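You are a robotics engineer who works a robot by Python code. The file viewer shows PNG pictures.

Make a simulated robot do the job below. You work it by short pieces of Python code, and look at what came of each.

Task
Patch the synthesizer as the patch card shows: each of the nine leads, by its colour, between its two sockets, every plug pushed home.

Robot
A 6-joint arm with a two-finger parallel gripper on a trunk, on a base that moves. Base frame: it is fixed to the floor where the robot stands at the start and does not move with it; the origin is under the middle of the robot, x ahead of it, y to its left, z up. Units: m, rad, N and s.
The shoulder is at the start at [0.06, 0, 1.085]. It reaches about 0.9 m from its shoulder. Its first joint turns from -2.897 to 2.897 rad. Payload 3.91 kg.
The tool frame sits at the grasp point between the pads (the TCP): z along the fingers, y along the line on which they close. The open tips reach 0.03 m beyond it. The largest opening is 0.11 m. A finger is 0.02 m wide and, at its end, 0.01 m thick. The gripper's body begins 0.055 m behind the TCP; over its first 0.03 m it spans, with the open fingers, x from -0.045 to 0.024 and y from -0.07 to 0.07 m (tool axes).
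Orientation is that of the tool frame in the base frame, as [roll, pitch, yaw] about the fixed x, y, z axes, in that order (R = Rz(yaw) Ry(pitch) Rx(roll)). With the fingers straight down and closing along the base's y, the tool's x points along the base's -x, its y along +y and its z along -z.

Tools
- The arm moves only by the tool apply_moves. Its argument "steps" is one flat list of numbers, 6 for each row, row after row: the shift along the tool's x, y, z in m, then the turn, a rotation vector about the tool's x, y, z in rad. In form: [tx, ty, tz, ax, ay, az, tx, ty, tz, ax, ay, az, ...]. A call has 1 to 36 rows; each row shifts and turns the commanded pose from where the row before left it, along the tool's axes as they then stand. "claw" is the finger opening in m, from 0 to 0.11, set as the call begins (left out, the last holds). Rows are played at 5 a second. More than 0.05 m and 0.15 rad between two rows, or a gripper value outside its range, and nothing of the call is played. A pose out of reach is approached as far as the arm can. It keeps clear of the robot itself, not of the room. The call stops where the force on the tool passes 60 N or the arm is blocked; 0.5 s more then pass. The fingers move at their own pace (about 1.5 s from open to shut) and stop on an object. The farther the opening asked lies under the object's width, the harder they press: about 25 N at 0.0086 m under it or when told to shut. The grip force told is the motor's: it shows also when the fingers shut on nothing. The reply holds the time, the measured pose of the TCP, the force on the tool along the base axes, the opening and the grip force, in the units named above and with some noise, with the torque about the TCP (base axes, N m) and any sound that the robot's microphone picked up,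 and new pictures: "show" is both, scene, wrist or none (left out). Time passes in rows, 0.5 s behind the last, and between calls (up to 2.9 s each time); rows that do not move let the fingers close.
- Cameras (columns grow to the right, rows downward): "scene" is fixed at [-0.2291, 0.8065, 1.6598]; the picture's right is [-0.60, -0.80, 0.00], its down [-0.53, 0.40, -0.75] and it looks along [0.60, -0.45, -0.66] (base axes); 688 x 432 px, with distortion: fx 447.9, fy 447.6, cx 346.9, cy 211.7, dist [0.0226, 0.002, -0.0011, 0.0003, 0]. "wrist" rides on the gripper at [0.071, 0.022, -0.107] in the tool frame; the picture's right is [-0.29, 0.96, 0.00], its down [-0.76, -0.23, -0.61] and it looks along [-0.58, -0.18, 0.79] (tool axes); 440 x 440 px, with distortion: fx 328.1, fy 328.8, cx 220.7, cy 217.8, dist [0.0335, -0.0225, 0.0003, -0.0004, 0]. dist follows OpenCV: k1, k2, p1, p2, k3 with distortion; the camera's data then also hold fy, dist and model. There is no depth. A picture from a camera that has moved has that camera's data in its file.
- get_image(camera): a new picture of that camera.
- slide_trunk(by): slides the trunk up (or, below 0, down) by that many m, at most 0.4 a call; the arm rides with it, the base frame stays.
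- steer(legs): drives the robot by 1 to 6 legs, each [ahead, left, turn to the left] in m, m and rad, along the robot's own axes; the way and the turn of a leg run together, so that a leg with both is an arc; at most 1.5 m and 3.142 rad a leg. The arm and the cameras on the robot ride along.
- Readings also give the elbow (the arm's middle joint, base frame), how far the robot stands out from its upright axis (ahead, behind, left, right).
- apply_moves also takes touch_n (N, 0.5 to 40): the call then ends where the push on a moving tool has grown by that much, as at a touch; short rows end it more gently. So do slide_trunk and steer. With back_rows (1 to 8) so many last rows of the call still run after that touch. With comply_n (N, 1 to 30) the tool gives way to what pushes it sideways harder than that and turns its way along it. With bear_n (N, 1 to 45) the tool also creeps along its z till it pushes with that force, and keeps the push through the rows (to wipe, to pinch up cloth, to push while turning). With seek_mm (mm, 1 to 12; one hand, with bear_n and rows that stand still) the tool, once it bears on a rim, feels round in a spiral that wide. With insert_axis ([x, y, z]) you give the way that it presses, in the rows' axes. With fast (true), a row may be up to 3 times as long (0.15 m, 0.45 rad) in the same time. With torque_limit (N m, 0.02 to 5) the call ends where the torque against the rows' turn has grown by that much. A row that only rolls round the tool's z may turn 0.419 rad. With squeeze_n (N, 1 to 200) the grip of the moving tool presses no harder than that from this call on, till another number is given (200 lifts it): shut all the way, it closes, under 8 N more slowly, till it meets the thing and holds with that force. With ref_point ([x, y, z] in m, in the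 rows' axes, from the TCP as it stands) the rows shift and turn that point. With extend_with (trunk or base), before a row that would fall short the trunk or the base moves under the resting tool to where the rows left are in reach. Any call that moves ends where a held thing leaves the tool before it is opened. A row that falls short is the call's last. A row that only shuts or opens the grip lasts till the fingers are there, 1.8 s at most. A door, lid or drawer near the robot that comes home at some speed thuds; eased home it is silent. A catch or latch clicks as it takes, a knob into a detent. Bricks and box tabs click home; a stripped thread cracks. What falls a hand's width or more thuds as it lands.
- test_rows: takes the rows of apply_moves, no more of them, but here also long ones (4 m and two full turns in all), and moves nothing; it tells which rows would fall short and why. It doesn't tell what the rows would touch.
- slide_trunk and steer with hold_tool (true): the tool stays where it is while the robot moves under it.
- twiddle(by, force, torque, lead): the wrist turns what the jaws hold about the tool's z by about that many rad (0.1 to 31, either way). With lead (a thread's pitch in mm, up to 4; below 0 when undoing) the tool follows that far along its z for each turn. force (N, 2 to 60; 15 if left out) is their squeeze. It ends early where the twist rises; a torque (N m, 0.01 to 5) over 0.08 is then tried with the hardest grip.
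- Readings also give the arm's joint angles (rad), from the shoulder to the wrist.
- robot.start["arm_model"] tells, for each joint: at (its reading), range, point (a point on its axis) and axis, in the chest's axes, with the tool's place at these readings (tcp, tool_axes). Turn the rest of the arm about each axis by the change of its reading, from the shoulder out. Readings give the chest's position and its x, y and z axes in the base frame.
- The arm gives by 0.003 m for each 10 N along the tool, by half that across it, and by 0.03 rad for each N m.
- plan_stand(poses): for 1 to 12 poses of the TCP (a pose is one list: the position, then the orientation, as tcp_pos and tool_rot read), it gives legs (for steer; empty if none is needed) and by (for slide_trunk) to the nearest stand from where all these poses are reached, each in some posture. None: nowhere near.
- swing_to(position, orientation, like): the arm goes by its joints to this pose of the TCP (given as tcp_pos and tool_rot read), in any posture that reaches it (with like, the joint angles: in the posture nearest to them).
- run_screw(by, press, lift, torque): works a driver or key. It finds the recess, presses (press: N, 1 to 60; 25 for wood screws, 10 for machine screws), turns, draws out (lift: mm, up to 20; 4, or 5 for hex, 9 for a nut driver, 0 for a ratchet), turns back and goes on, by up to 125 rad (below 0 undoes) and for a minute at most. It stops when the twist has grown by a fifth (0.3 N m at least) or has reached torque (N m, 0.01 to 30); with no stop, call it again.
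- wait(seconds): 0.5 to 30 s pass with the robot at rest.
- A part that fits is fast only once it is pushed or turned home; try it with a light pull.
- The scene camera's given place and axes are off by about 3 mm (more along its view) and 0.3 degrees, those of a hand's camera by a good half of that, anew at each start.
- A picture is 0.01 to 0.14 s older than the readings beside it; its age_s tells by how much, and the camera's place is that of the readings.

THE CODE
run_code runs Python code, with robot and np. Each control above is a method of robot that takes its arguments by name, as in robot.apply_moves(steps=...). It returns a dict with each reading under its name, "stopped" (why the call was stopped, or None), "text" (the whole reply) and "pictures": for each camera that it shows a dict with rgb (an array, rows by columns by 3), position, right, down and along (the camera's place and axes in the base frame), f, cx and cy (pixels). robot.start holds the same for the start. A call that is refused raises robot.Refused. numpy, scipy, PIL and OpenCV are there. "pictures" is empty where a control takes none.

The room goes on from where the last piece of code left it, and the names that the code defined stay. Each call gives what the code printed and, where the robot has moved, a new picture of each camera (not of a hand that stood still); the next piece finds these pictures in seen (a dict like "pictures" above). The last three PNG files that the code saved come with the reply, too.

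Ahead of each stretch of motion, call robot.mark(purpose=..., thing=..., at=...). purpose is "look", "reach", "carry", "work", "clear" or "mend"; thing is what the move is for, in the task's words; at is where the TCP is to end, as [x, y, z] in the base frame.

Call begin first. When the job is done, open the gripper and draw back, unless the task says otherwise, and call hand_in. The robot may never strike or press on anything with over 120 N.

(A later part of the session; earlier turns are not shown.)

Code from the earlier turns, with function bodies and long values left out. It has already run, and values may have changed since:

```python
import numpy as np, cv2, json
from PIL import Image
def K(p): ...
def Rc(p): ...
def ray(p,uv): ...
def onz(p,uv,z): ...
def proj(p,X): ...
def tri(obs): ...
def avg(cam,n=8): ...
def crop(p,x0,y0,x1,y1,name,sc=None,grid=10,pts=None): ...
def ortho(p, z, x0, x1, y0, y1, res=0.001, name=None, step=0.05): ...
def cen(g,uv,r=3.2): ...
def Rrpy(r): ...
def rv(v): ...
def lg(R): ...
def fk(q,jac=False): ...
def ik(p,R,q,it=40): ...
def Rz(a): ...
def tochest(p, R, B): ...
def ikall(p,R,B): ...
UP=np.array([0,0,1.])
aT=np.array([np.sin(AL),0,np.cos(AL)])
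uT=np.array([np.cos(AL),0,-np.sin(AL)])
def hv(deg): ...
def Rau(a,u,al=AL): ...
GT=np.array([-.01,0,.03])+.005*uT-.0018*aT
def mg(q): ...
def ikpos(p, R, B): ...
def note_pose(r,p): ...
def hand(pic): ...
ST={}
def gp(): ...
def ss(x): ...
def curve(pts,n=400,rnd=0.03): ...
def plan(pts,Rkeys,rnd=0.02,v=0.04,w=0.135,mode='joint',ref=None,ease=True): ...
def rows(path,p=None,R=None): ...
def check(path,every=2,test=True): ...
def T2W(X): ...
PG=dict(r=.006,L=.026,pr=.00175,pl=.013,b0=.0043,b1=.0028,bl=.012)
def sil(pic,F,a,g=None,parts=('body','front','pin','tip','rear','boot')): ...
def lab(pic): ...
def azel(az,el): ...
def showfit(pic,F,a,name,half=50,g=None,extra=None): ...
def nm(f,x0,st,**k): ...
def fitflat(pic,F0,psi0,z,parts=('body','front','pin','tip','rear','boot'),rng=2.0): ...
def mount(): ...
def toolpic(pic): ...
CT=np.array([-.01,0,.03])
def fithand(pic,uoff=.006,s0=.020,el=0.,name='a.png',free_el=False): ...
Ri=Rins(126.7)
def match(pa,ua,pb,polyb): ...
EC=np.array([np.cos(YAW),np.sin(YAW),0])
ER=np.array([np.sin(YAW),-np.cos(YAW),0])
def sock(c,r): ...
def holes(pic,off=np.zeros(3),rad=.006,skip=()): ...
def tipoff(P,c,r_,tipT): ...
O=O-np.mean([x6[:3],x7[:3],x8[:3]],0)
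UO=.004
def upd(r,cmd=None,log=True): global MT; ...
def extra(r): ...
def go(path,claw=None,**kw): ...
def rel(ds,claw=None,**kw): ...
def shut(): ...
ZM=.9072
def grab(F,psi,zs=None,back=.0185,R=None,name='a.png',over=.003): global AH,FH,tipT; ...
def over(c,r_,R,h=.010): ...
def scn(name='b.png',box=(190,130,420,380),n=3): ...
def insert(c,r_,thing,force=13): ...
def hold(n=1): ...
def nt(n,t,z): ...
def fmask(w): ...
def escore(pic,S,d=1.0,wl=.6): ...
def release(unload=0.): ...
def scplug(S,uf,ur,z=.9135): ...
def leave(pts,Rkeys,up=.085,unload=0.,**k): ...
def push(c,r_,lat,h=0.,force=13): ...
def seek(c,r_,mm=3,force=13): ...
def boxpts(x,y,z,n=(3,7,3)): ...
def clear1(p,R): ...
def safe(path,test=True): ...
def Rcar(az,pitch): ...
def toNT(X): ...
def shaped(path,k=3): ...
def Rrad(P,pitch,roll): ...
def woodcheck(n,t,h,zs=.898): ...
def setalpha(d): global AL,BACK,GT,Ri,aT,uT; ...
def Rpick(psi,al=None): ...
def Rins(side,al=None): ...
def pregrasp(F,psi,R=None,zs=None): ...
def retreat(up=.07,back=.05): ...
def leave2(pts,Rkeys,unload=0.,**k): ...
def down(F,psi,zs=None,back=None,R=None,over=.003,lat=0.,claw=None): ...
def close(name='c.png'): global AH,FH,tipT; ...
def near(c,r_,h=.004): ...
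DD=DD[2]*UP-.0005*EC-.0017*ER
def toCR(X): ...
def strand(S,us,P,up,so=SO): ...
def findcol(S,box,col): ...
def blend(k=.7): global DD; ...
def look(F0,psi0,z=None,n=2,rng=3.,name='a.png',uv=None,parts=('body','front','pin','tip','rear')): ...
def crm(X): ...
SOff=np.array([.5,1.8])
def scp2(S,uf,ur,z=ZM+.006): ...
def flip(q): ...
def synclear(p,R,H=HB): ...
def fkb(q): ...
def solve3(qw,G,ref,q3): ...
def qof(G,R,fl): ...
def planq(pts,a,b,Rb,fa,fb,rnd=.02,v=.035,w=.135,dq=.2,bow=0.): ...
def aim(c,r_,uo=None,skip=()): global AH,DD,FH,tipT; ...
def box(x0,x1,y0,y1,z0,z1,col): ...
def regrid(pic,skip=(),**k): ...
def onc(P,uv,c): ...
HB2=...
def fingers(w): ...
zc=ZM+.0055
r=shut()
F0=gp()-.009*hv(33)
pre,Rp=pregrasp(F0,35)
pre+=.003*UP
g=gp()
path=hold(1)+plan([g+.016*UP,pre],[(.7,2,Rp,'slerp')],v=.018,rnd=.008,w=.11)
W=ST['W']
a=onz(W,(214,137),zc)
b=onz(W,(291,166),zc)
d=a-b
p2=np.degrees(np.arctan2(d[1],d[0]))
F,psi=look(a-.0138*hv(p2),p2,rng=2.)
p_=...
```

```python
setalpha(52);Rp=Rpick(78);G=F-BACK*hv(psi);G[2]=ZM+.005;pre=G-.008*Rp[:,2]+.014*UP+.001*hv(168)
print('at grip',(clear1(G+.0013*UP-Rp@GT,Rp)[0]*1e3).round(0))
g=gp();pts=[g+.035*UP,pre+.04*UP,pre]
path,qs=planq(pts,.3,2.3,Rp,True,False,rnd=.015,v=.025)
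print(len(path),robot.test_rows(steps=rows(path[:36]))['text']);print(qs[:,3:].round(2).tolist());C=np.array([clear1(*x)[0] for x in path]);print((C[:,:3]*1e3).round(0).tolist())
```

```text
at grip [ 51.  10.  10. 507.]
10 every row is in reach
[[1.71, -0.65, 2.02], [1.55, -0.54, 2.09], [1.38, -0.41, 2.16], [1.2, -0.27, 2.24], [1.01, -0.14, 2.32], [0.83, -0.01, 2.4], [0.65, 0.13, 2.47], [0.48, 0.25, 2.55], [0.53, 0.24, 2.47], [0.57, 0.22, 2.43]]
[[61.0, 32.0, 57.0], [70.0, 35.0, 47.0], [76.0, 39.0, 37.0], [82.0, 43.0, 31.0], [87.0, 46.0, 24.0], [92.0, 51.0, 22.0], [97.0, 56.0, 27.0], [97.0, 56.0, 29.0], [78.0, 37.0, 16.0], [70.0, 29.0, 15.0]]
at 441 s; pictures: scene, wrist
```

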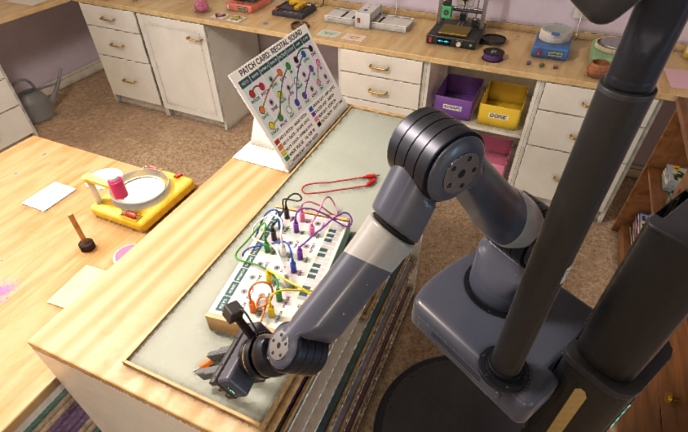

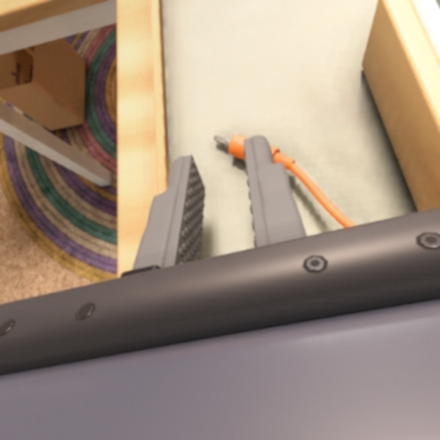

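```python
best=None
for b_ in np.arange(2.1,2.55,.04):
    path,qs=planq(pts,.3,b_,Rp,True,False,rnd=.015,v=.025);j=qs[:,4];j=np.r_[j,(j[1:]+j[:-1])/2];m=np.abs(j).min()
    if best is None or m>best[0]: best=(m,path,qs)
m,path,qs=best;print(m,qs[:,4].round(2),robot.test_rows(steps=rows(path))['text'],np.array([clear1(*x)[0] for x in path]).min(0).round(3))
robot.mark(purpose='reach',thing='orange lead, second plug',at=[float(x) for x in path[-1][0]])
go(path,claw=.024)
F,psi=look(F,psi,rng=5.)
```

```text
0.02853830359940802 [-0.65 -0.54 -0.42 -0.29 -0.16 -0.03  0.1   0.22  0.24  0.22] every row is in reach [0.061 0.029 0.015 0.51 ]
t 443.8 rows 10 stopped  err mm [ 0.5  0.8 -0.5] rot [-0.002  0.002  0.   ] F [-0.3, 0.7, -0.7] w 0.023 0.0 q [-1.166  0.78   1.515  0.56   0.229  2.436] []
plug [0.2735 0.7639 0.9122] [ 0.613 -0.531  0.912] 84.6 score 3.59 shift [-0.6 -1.4  0. ]
at 444 s; pictures: scene, wrist, a.png
```

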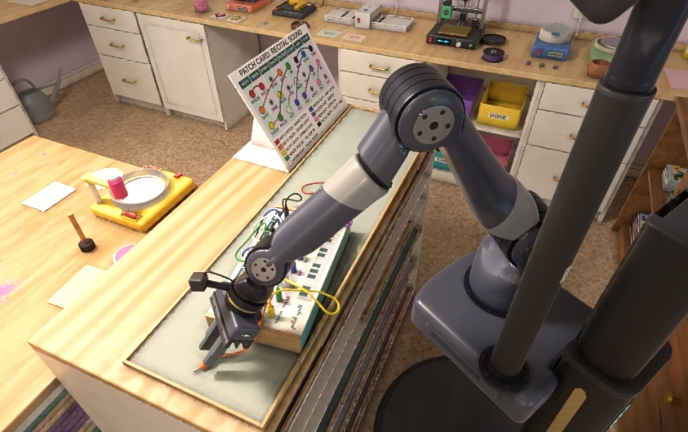

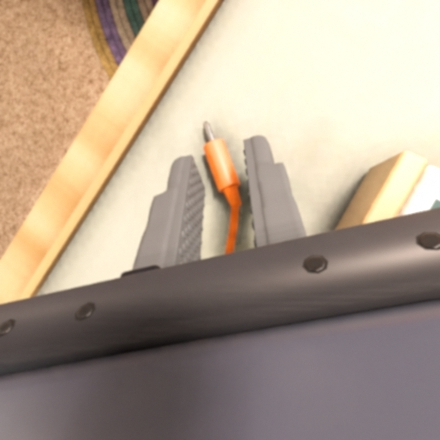

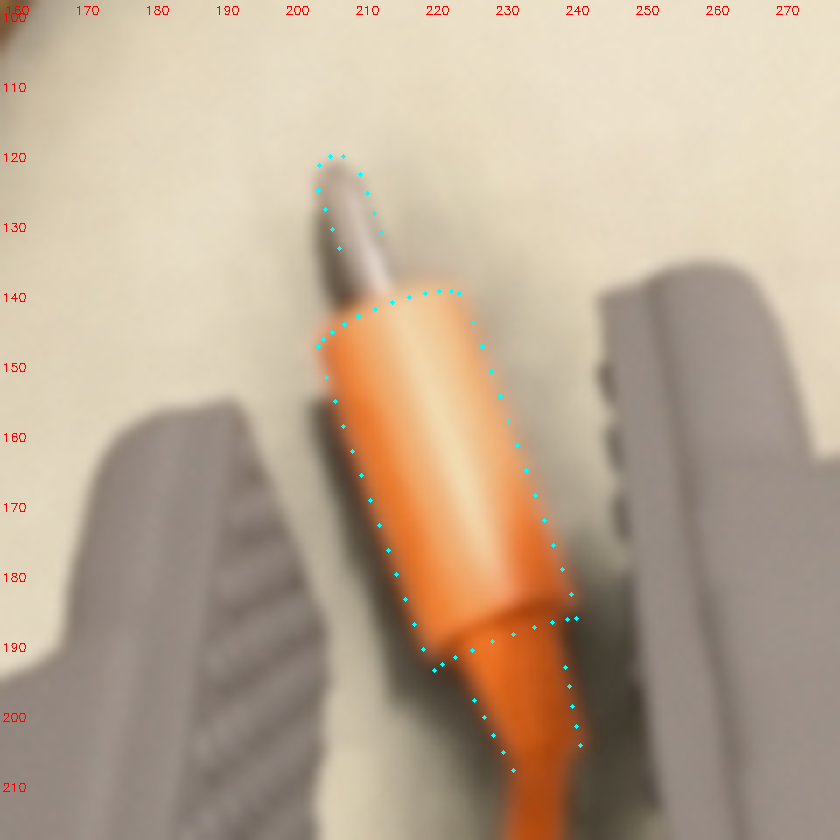

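```python
W2=ST['W']
A,ra=tri([(W,(214.5,137)),(W2,(205.5,122))]);B,rb=tri([(W,(291,165.5)),(W2,(235,205))]);print(crm(A),ra,crm(B),rb)
d=A-B;print('len',np.linalg.norm(d),'tilt',np.degrees(np.arcsin(-d[2]/np.linalg.norm(d))),'heading',np.degrees(np.arctan2(d[1],d[0])))
S=avg('scene',4);crop(S,185,345,245,385,'b.png',grid=5)
```

```text
[-0.126 -0.029  0.912] [array([-0.1, -0. ]), array([0.1, 0.1])] [-0.091  0.003  0.917] [array([-0.5, -0.1]), array([0.3, 0.4])]
len 0.048350660321342276 tilt 6.477477383925085 heading 85.20323398438829
at 444 s; pictures: b.png
```

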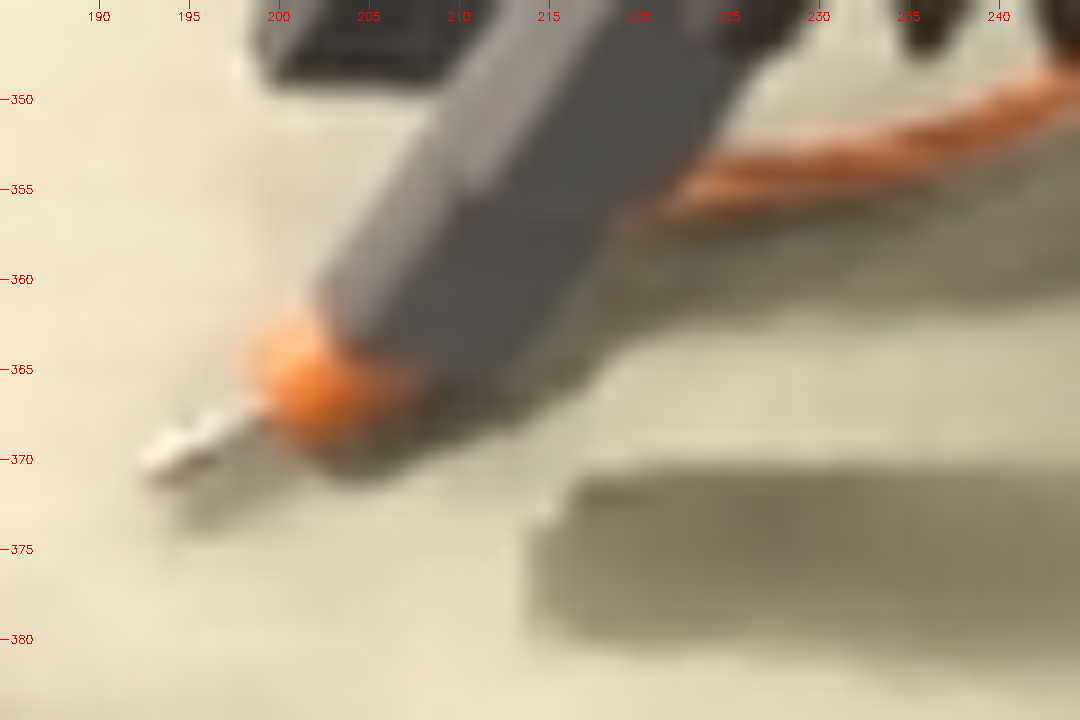

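```python
F=A+.0138*(B-A)/np.linalg.norm(B-A);F[2]=ZM+.005
st,z=down(F,85,R=Rp,back=.0235,lat=-.0007)
def fittilt(pic,name='c.png',s0=.022):
    tp=toolpic(pic)
    def un(x):
        e=np.radians(x[3]);a=aT*np.cos(e)-uT*np.sin(e)+np.array([0,np.radians(x[2]),0]);a/=np.linalg.norm(a)
        return CT+UO*uT+aT*x[0]*1e-3+np.array([0,x[1]*1e-3,0]),a
    def f(x,d=1.0):
        F,a=un(x);S=sil(tp,F,a,None,('bodyf','front','pin','tip','rear'));U=proj(tp,S[:,0]);keep=(U[:,0]<229)&((U[:,1]<162)|(U[:,0]>219))
        return -escore(tp,S[keep],d)+.01*x[2]**2
    out=[]
    for e in (-3,0,3,6,9,12,15):
        c=sorted([(f([s_,y,0,e],1.6),[s_,y,0]) for s_ in np.arange(s0*1e3-6,s0*1e3+6.1,1) for y in(0,1)],key=lambda t:t[0])
        o=min([nm(lambda x:f(list(x)+[e]),x,[.6,.4,1.5]) for _,x in c[:2]],key=lambda o:o.fun);out.append((o.fun,list(o.x)+[e]));print(e,o.x.round(2),round(-o.fun,3))
    x=min(out,key=lambda t:t[0])[1];F,a=un(x);showfit(tp,F,a,name,half=50);return x,un
if st and z<.916:
    shut();W=avg('wrist',5);ST['W']=W;xt,un=fittilt(W)
```

```text
t 446.1 rows 10 stopped stopped in row 9: the force on the tool changed by as much a err mm [-0.6  0.6  4. ] rot [-0.003  0.002 -0.001] F [-0.3, -0.1, 0.1] w 0.023 0.0 q [-1.173  0.822  1.511  0.649  0.194  2.353] []
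grip z 0.9129
t 446.8 rows 1 stopped  err mm [1.5 0.1 0.5] rot [-0.002  0.002 -0.001] F [0.3, 0.1, -0.9] w 0.0105 24.9 q [-1.171  0.824  1.506  0.639  0.197  2.361] []
-3 [20.76  1.2   0.03] 3.175
0 [22.02  1.11  0.18] 3.259
3 [21.88  1.08 -0.06] 3.366
6 [21.68  1.08 -0.08] 3.391
9 [21.56  1.1  -0.56] 3.383
12 [21.31  1.05 -0.25] 3.477
15 [21.02  1.11 -0.71] 3.495
at 447 s; pictures: scene, wrist, c.png
```

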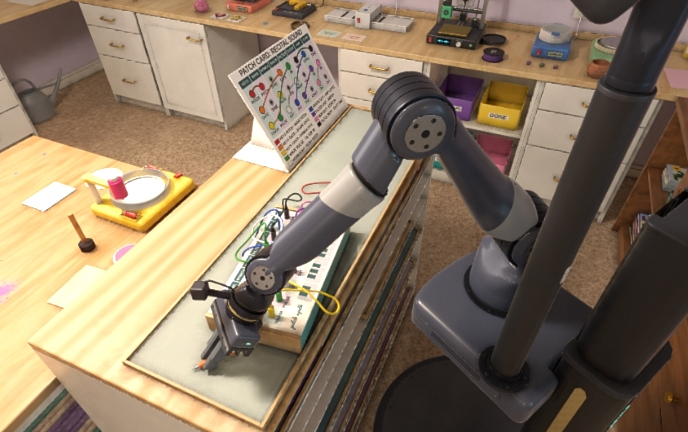

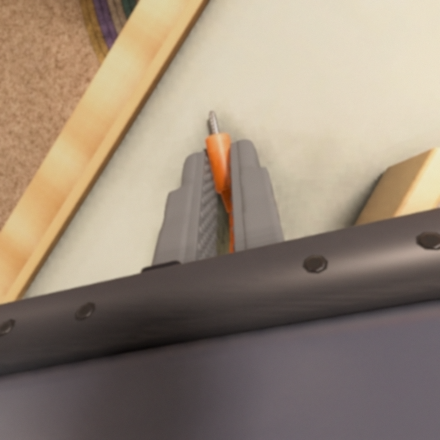

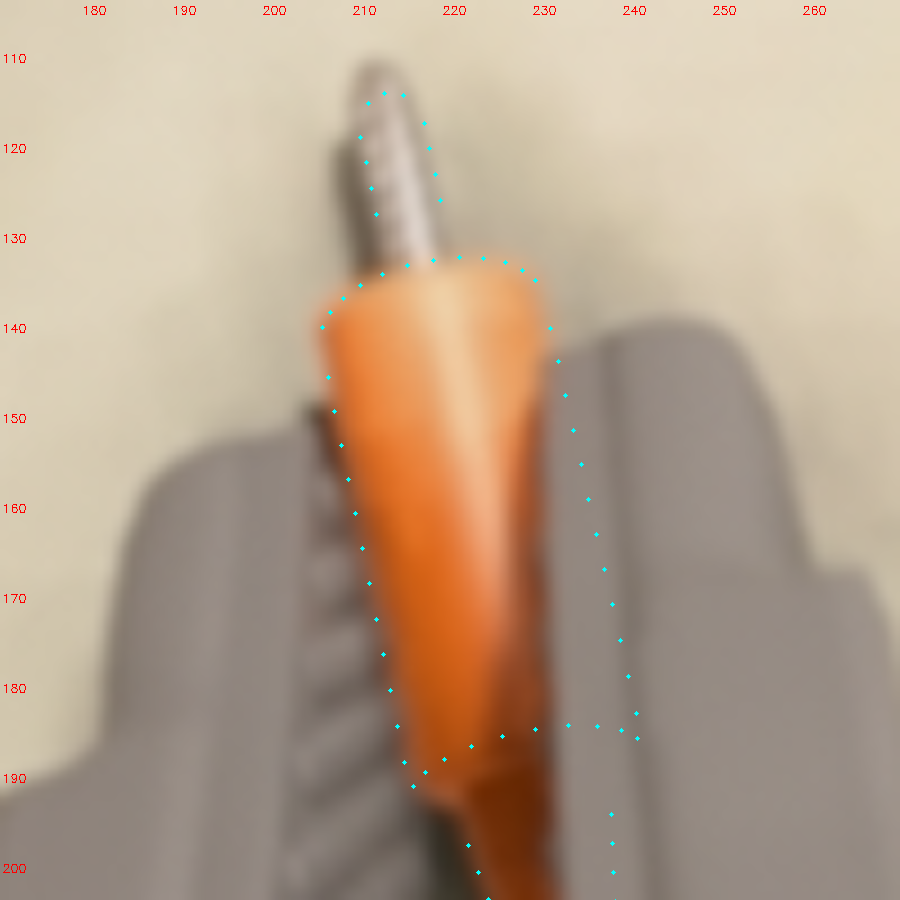

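```python
tp=toolpic(W);ims=[]
for x in ([22.02,1.1,0,0],[21.88,1.1,0,3],[21.68,1.1,0,6]):
    F_,a_=un(x);Sx=sil(tp,F_,a_,None,('front','pin','tip','rear'));U=proj(tp,Sx[:,0])
    im=cv2.resize(W['rgb'][100:205,195:240],None,fx=9,fy=9,interpolation=cv2.INTER_CUBIC)
    for u,v in U: cv2.circle(im,(int((u-195+.5)*9),int((v-100+.5)*9)),2,(0,255,255),-1)
    ims.append(im)
Image.fromarray(np.hstack(ims)).save('a.png')
```

```text
at 447 s; pictures: a.png
```

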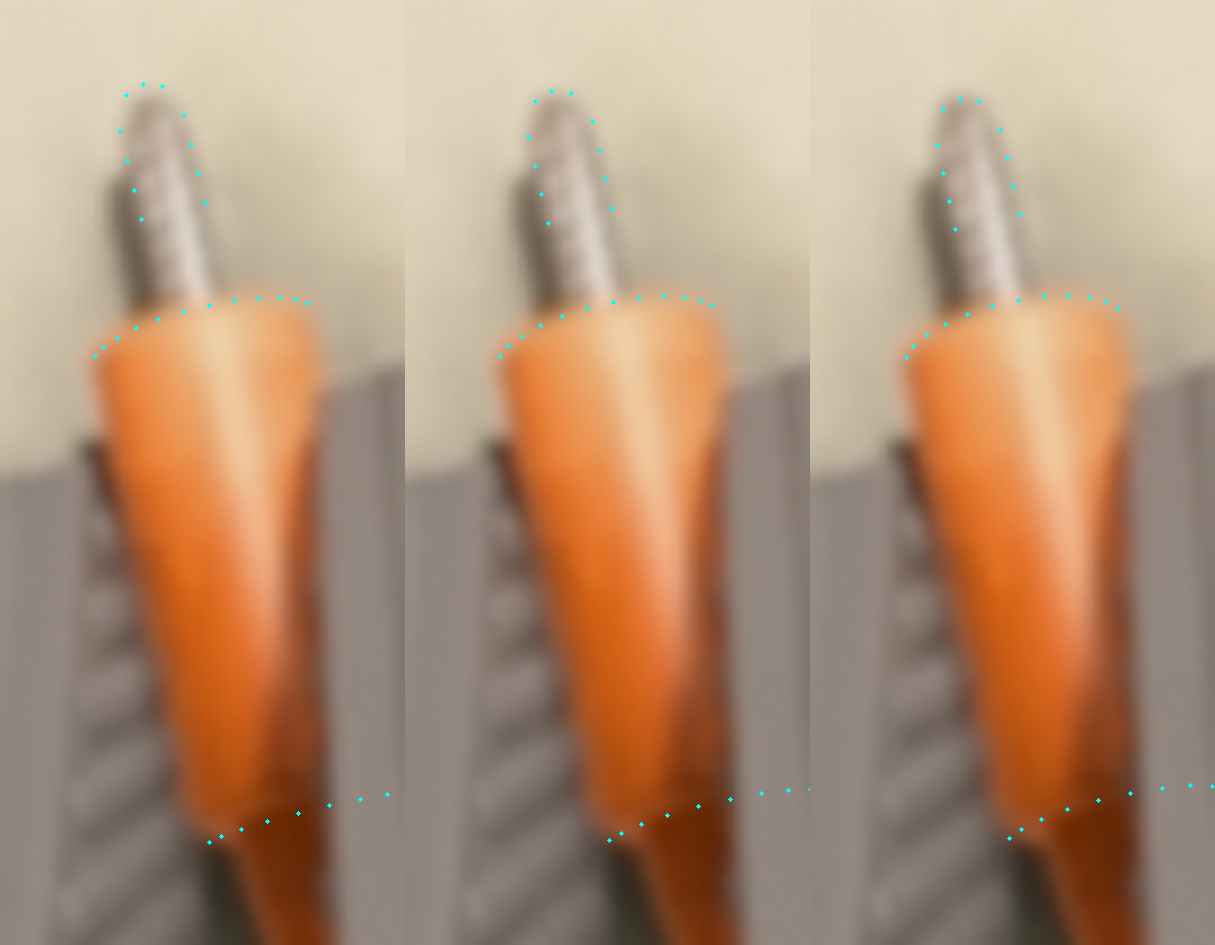

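```python
setalpha(47.5);UO=.0057
FH=CT+UO*uT+aT*.0214+np.array([0,.0011,0]);AH=aT.copy();tipT=FH+PG['pl']*AH;print(proj(tp,tipT))
def cr(c,r,z): return O*[1,1,0]+c*EC*[1,1,0]+r*ER*[1,1,0]+z*UP
g=gp();e=over(3,0,Ri,h=.012)
pts=[g+.045*UP,cr(-.075,.02,1.055),cr(.015,.05,1.11),cr(.11,.015,1.085),e+.03*UP+.003*EC,e+.002*EC]
path=plan(pts,[(.7,4.3,Ri)],rnd=.025,v=.03)
safe(path)
p,R=path[-1];print('seated',(clear1(p-.026*UP,R)[0]*1e3).round(0))
robot.mark(purpose='carry',thing='orange lead, second plug',at=[float(x) for x in path[-1][0]])
go(path);aim(3,0);blend(1.)
S=scn(box=(190,200,350,350),n=1)
```

```text
[211.09318764 110.43160065]
rows 20 clear table,synth,plugs,card mm [ 65.  24.  16. 443.] at [ 0  0  0 19] | min elbow 1.0 min j6 0.22 max j6 1.74 max|j5| 0.7 max|j7| 2.55 step 0.15
every row is in reach
seated [ 63.  22.  18. 439.]
t 451.1 rows 20 stopped  err mm [ 1.1 -0.6  0.8] rot [-0.002  0.001 -0.001] F [1.3, 0.2, 0.7] w 0.0105 25.2 q [-1.155  0.963  1.03  -0.698  1.623  2.222] []
grid {(2, 0): 0.13, (3, 0): 0.21, (3, 1): 0.09} shift mm [ 0.77  1.29 -1.76] rot [ 0.0008 -0.0002  0.0009]
in hand: s,y,yaw [21.19  0.13  1.21] score 3.26 tip px [210.7 111. ]
tip - socket (right,front,up) mm [ 3.2  -0.56 12.38] axis [-0.   -0.02]
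use [ 2.45 -0.25 12.38]
at 453 s; pictures: scene, wrist, a.png, b.png
```

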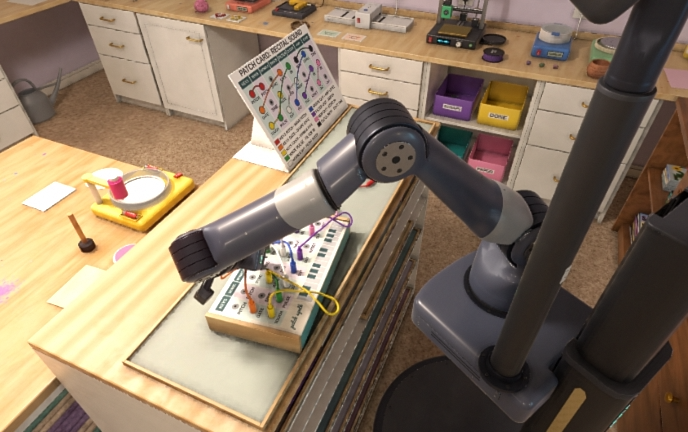

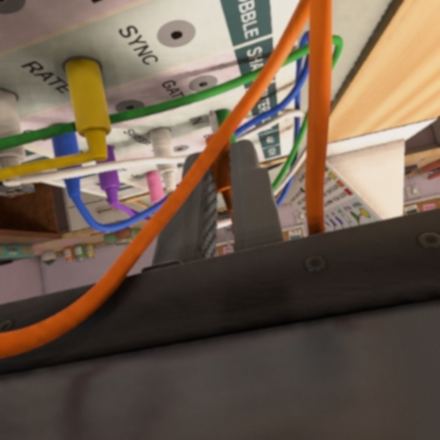

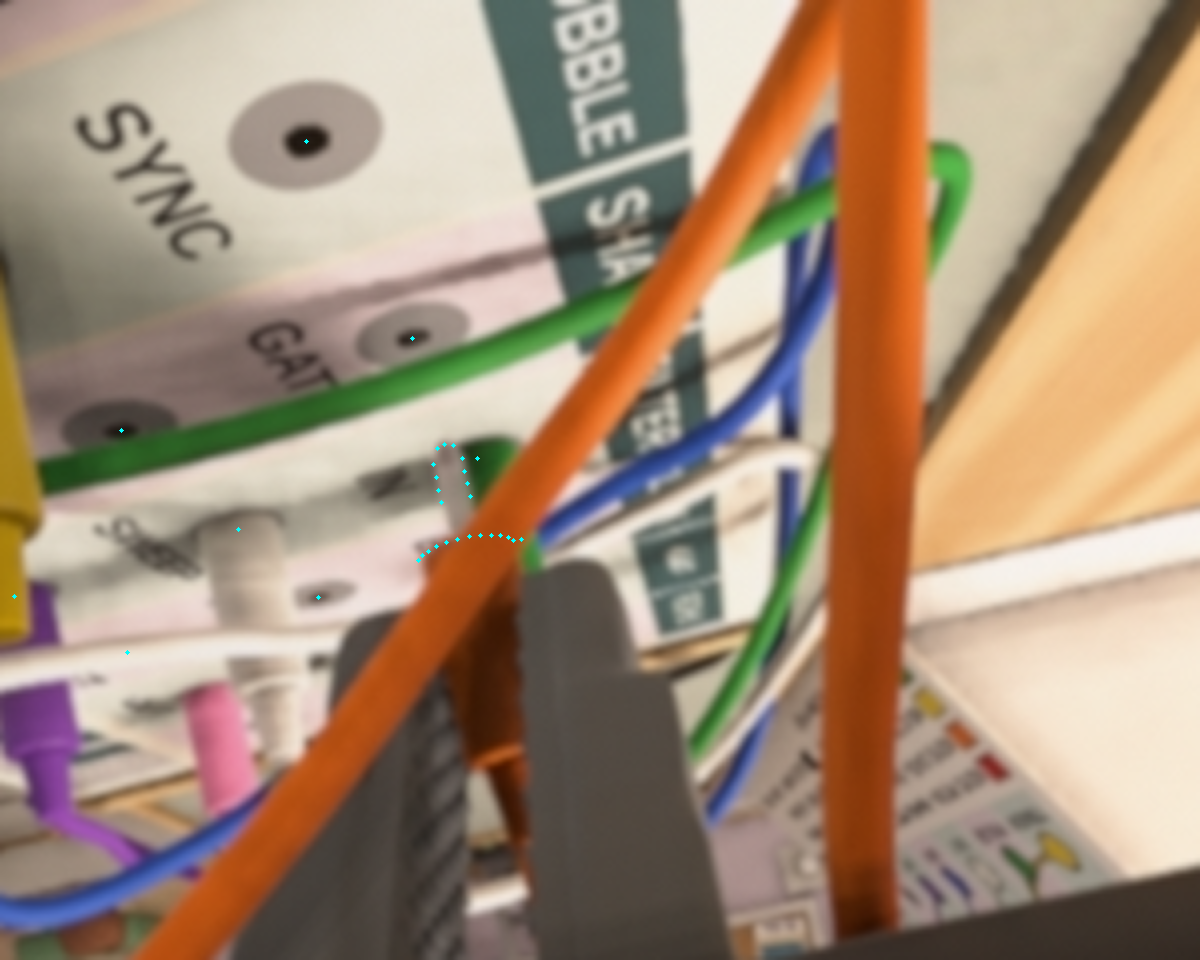

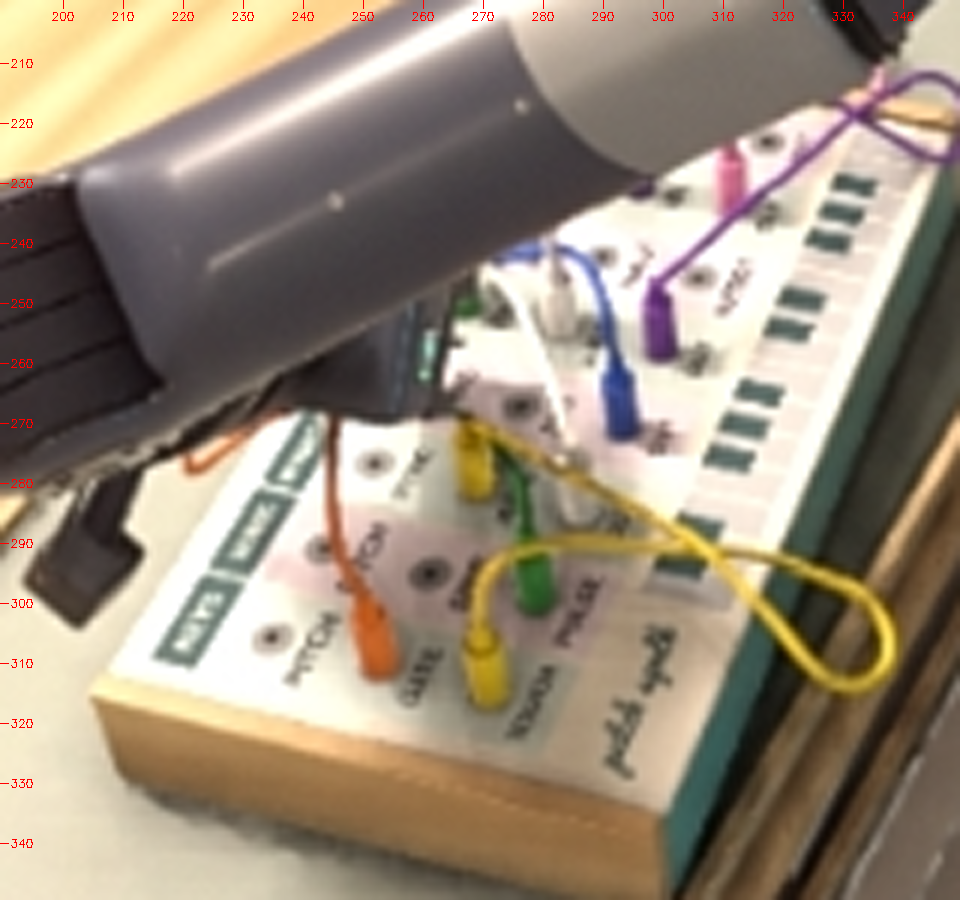

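```python
P=ST['P']
strand(S,[(265,267.3),(260,265),(252,263),(244,261.3)],P,[(112,119),(160,107),(210,92),(250,77),(300,51)]);
```

```text
(265, 267.3) [2.54  0.561 0.966] res 0.5
(260, 265) [2.66  0.204 0.964] res 0.5
(252, 263) [ 2.694 -0.293  0.963] res 0.3
(244, 261.3) [ 2.771 -0.829  0.959] res 0.3
at 453 s; pictures: none, as the robot has not moved
```

```python
robot.mark(purpose='carry',thing='orange lead, second plug',at=[float(x) for x in ST['p']-DD+.004*UP])
lat=-DD*[1,1,0];dz=-(DD[2]-.0045)*UP
rel([lat*.6+dz*.4,lat*.4+dz*.4,dz*.2]);aim(3,0);blend(1.)
```

```text
t 454.3 rows 3 stopped  err mm [ 0.4 -1.4 -0.7] rot [-0.     0.001 -0.001] F [0.9, -0.2, -0.5] w 0.0105 25.1 q [-1.161  0.976  1.031 -0.695  1.616  2.236] []
grid {(1, 1): 0.12, (2, 0): 0.05, (3, 1): 0.22} shift mm [0.76 0.9  0.65] rot [-0.0025 -0.0015 -0.0019]
in hand: s,y,yaw [22.68 -0.64  2.75] score 3.12 tip px [210.6 108. ]
tip - socket (right,front,up) mm [0.7  0.21 2.83] axis [ 0.002 -0.047]
use [-0.16 -0.12  2.83]
at 455 s; pictures: scene, wrist, a.png
```

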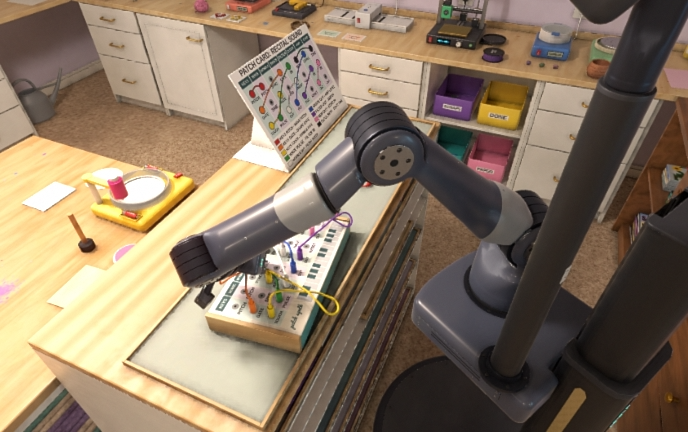

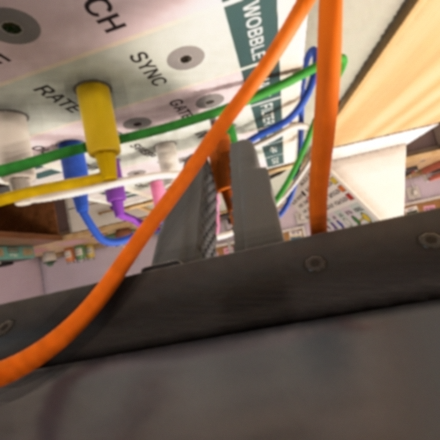

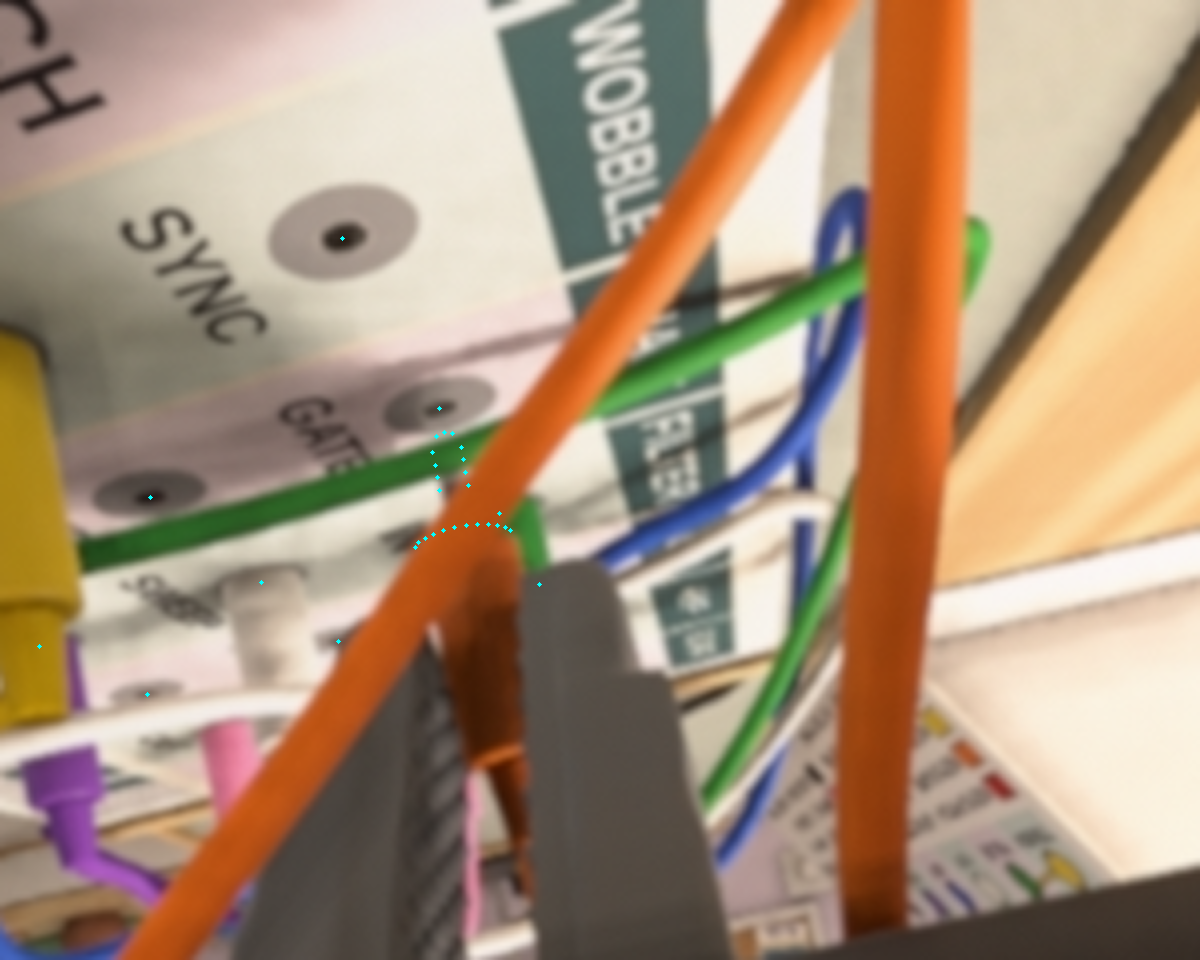

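```python
FH=CT+UO*uT+aT*.0213+np.array([0,.001,0]);AH=aT.copy();tipT=FH+PG['pl']*AH
DD=tipoff(ST['P'],3,0,tipT);blend(.8)
r=insert(3,0,'orange lead, plug into SHAPE GATE')
```

```text
tip - socket (right,front,up) mm [0.69 0.31 4.17] axis [0.002 0.001]
use [0.01 0.05 4.17]
t 458.6 rows 15 stopped stopped in row 15: the force on the tool changed by as much  err mm [-0.8  0.8  6.5] rot [-0.001 -0.009  0.005] F [0.9, 1.8, 3.2] w 0.0105 24.7 q [-1.166  1.004  1.038 -0.702  1.588  2.264] ['heard: snap']
grid {(1, 0): 0.09, (1, 1): 0.22, (3, 1): 0.18} shift mm [-0.07  1.   -0.69] rot [-0.0011 -0.0035 -0.0013]
tip - socket (right,front,up) mm [ -1.27  -0.56 -13.05] axis [ 0.009 -0.008]
SNAP (3, 0)
at 459 s; pictures: scene, wrist, a.png
```

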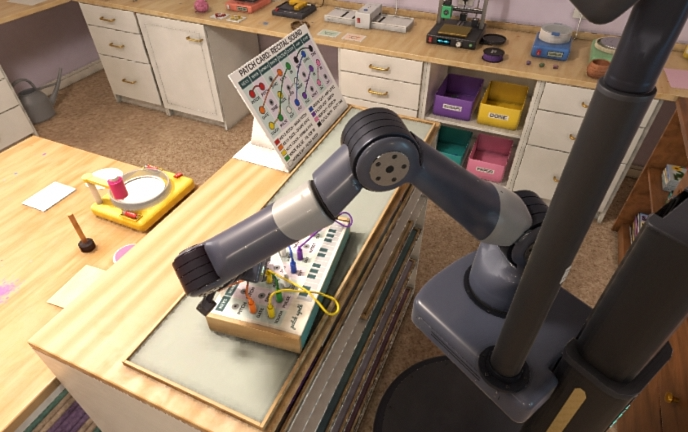

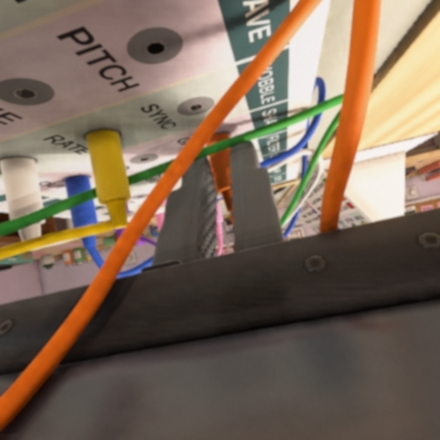

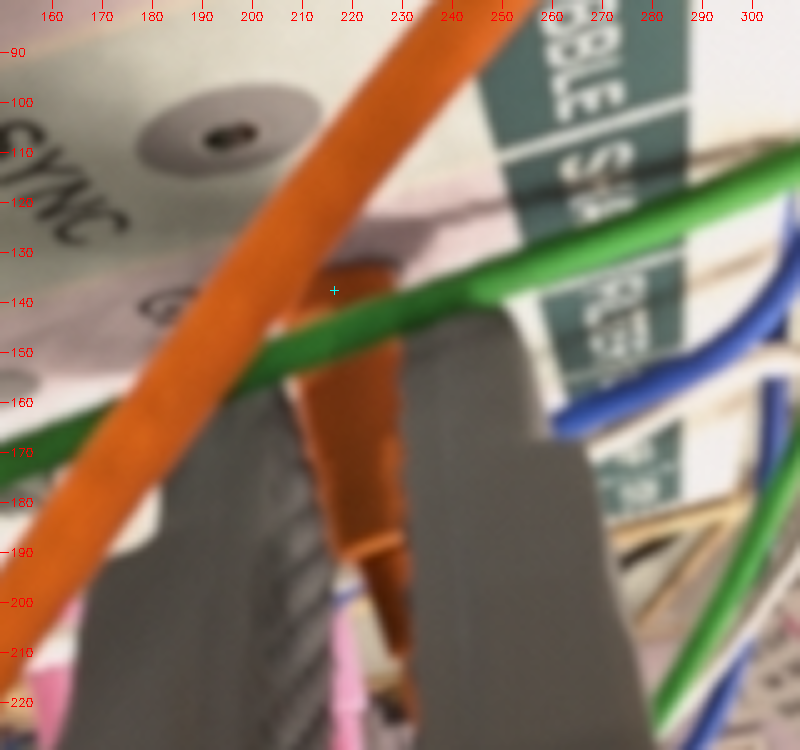

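```python
z=ST['R'][:,2];UO=.004
for uv in [(365,177),(375,176),(367,185),(373.6,179)]: print(uv,onz(S,np.array(uv)-SOff,.9125).round(3))
setalpha(35)
Fr=onz(S,np.array((373,179))-SOff,.9122);pr=-85
pre,Rp=pregrasp(Fr,pr);pre=pre+.035*UP-.02*hv(pr);print(toNT(pre),ikpos(pre-Rp@GT,Rp,ST['B']).round(2))
g=gp()
pts=[g-.05*z,g-.105*z,g-.11*z+.06*UP,nt(.60,-.22,1.16),nt(.55,-.02,1.11),pre+.05*UP-.01*hv(pr),pre]
pq,qs=planq(pts,1.8,6.2,Rp,False,False,rnd=.035,v=.045,w=.145,dq=.2)
path=release()+pq
safe(path)
for i,(p,R) in list(enumerate(path))[::3]:
    G=p+R@GT;print(i,toNT(G),ikpos(p,R,ST['B']).round(2),(clear1(p,R)[0]*1e3).round(0))
```

```text
(365, 177) [0.542 0.162 0.912]
(375, 176) [0.529 0.137 0.912]
(367, 185) [0.511 0.181 0.912]
(373.6, 179) [0.521 0.149 0.913]
[0.549 0.081 0.967] [-0.44  0.85  1.44 -0.89  1.41 -0.8 ]
rows 27 clear table,synth,plugs,card mm [ 64.  23.  19. 158.] at [ 0  0  0 26] | min elbow 0.81 min j6 1.41 max j6 1.81 max|j5| 0.89 max|j7| 2.26 step 0.15
every row is in reach
0 [ 0.621 -0.3    0.975] [-1.16  1.01  1.03 -0.7   1.59  2.26] [ 64.  23.  19. 442.]
3 [ 0.612 -0.368  1.055] [-1.26  0.98  0.81 -0.68  1.81  2.13] [146. 127. 102. 525.]
6 [ 0.608 -0.333  1.123] [-1.23  0.78  0.95 -0.71  1.76  1.7 ] [213. 177. 161. 523.]
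9 [ 0.602 -0.257  1.147] [-1.13  0.63  1.12 -0.74  1.71  1.25] [238. 197. 163. 471.]
12 [ 0.592 -0.188  1.15 ] [-1.02  0.54  1.27 -0.76  1.66  0.8 ] [240. 199. 166. 423.]
15 [ 0.576 -0.125  1.136] [-0.9   0.49  1.39 -0.79  1.61  0.37] [228. 187. 155. 371.]
18 [ 0.56  -0.058  1.118] [-0.76  0.48  1.47 -0.82  1.57 -0.06] [208. 167. 133. 318.]
21 [0.551 0.006 1.082] [-0.61  0.56  1.49 -0.85  1.52 -0.47] [180. 139. 126. 257.]
24 [0.551 0.062 1.018] [-0.48  0.74  1.43 -0.87  1.48 -0.81] [127. 103. 101. 187.]
at 459 s; pictures: scene, wrist
```

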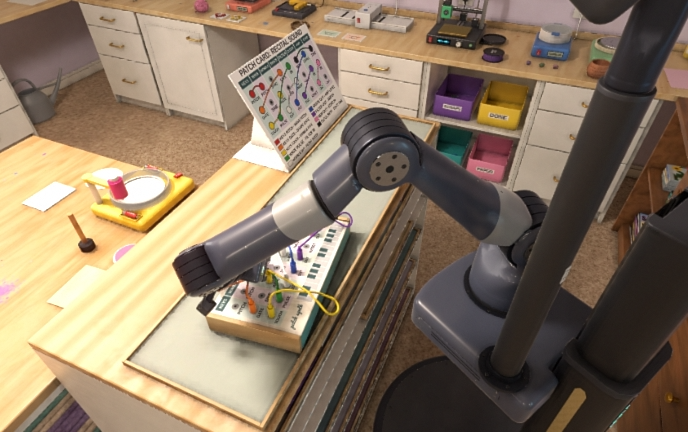

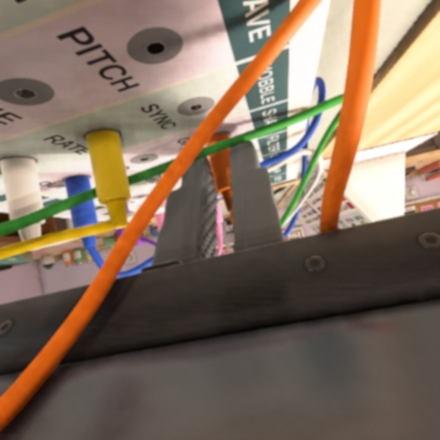

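```python
robot.mark(purpose='clear',thing='orange lead',at=[float(x) for x in (g-.108*z+.03*UP-ST['R']@GT)])
pq,qs=planq([g-.05*z,g-.10*z,g-.108*z+.03*UP],1.5,3,rv(lg(Rins(126.7,np.radians(35))@ST['R'].T))@ST['R'],False,False,rnd=.02,v=.03)
go(release()+pq,claw=.022)
S=scn(box=(170,170,400,360),n=2)
```

```text
t 460.9 rows 8 stopped  err mm [ 0.7 -0.1  1. ] rot [-0.    -0.004 -0.001] F [-0.1, 0.1, -0.7] w 0.0227 0.0 q [-1.223  0.911  0.77  -0.517  1.794  2.124] []
at 461 s; pictures: scene, wrist, b.png
```

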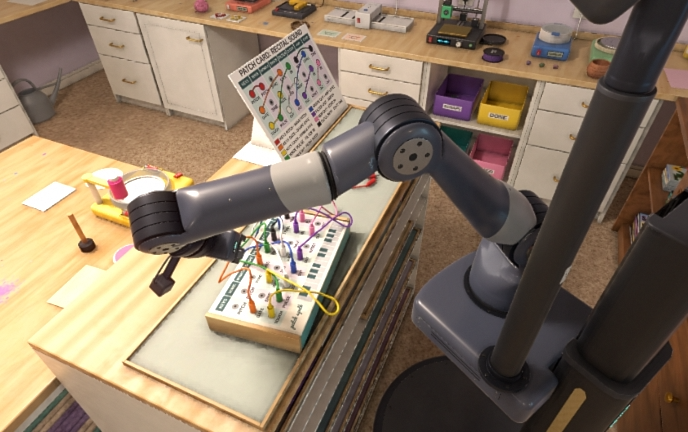

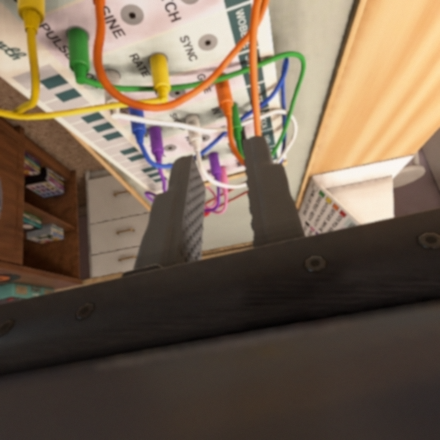

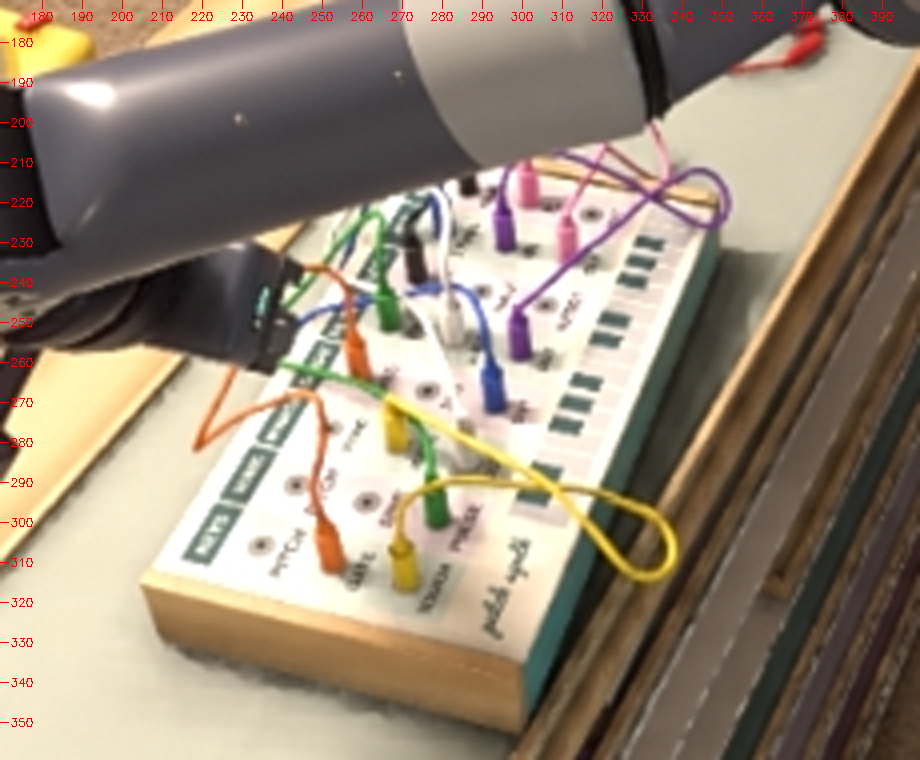

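```python
WO=avg('wrist',3)
g=gp()
pts=[nt(.60,-.30,1.145),nt(.58,-.15,1.14),nt(.55,-.02,1.10),pre+.05*UP-.01*hv(pr),pre]
path,qs=planq(pts,0,4.4,Rp,False,False,rnd=.035,v=.045,w=.145,dq=.2)
safe(path)
robot.mark(purpose='reach',thing='red lead, first plug',at=[float(x) for x in path[-1][0]])
go(path,claw=.022)
W=avg('wrist',3);ST['W']=W;crop(W,140,20,340,220,'a.png',grid=10)
S=scn(box=(180,170,400,360),n=4)
```

```text
rows 23 clear table,synth,plugs,card mm [ 77.  76.  78. 158.] at [22 22 22 22] | min elbow 0.82 min j6 1.41 max j6 1.79 max|j5| 0.89 max|j7| 2.06 step 0.15
every row is in reach
t 466.6 rows 23 stopped  err mm [-0.  -0.2  0.6] rot [ 0.001  0.001 -0.003] F [0.5, 0.3, -0.4] w 0.0227 0.1 q [-0.44   0.845  1.44  -0.89   1.407 -0.801] []
at 467 s; pictures: scene, wrist, a.png, b.png
```

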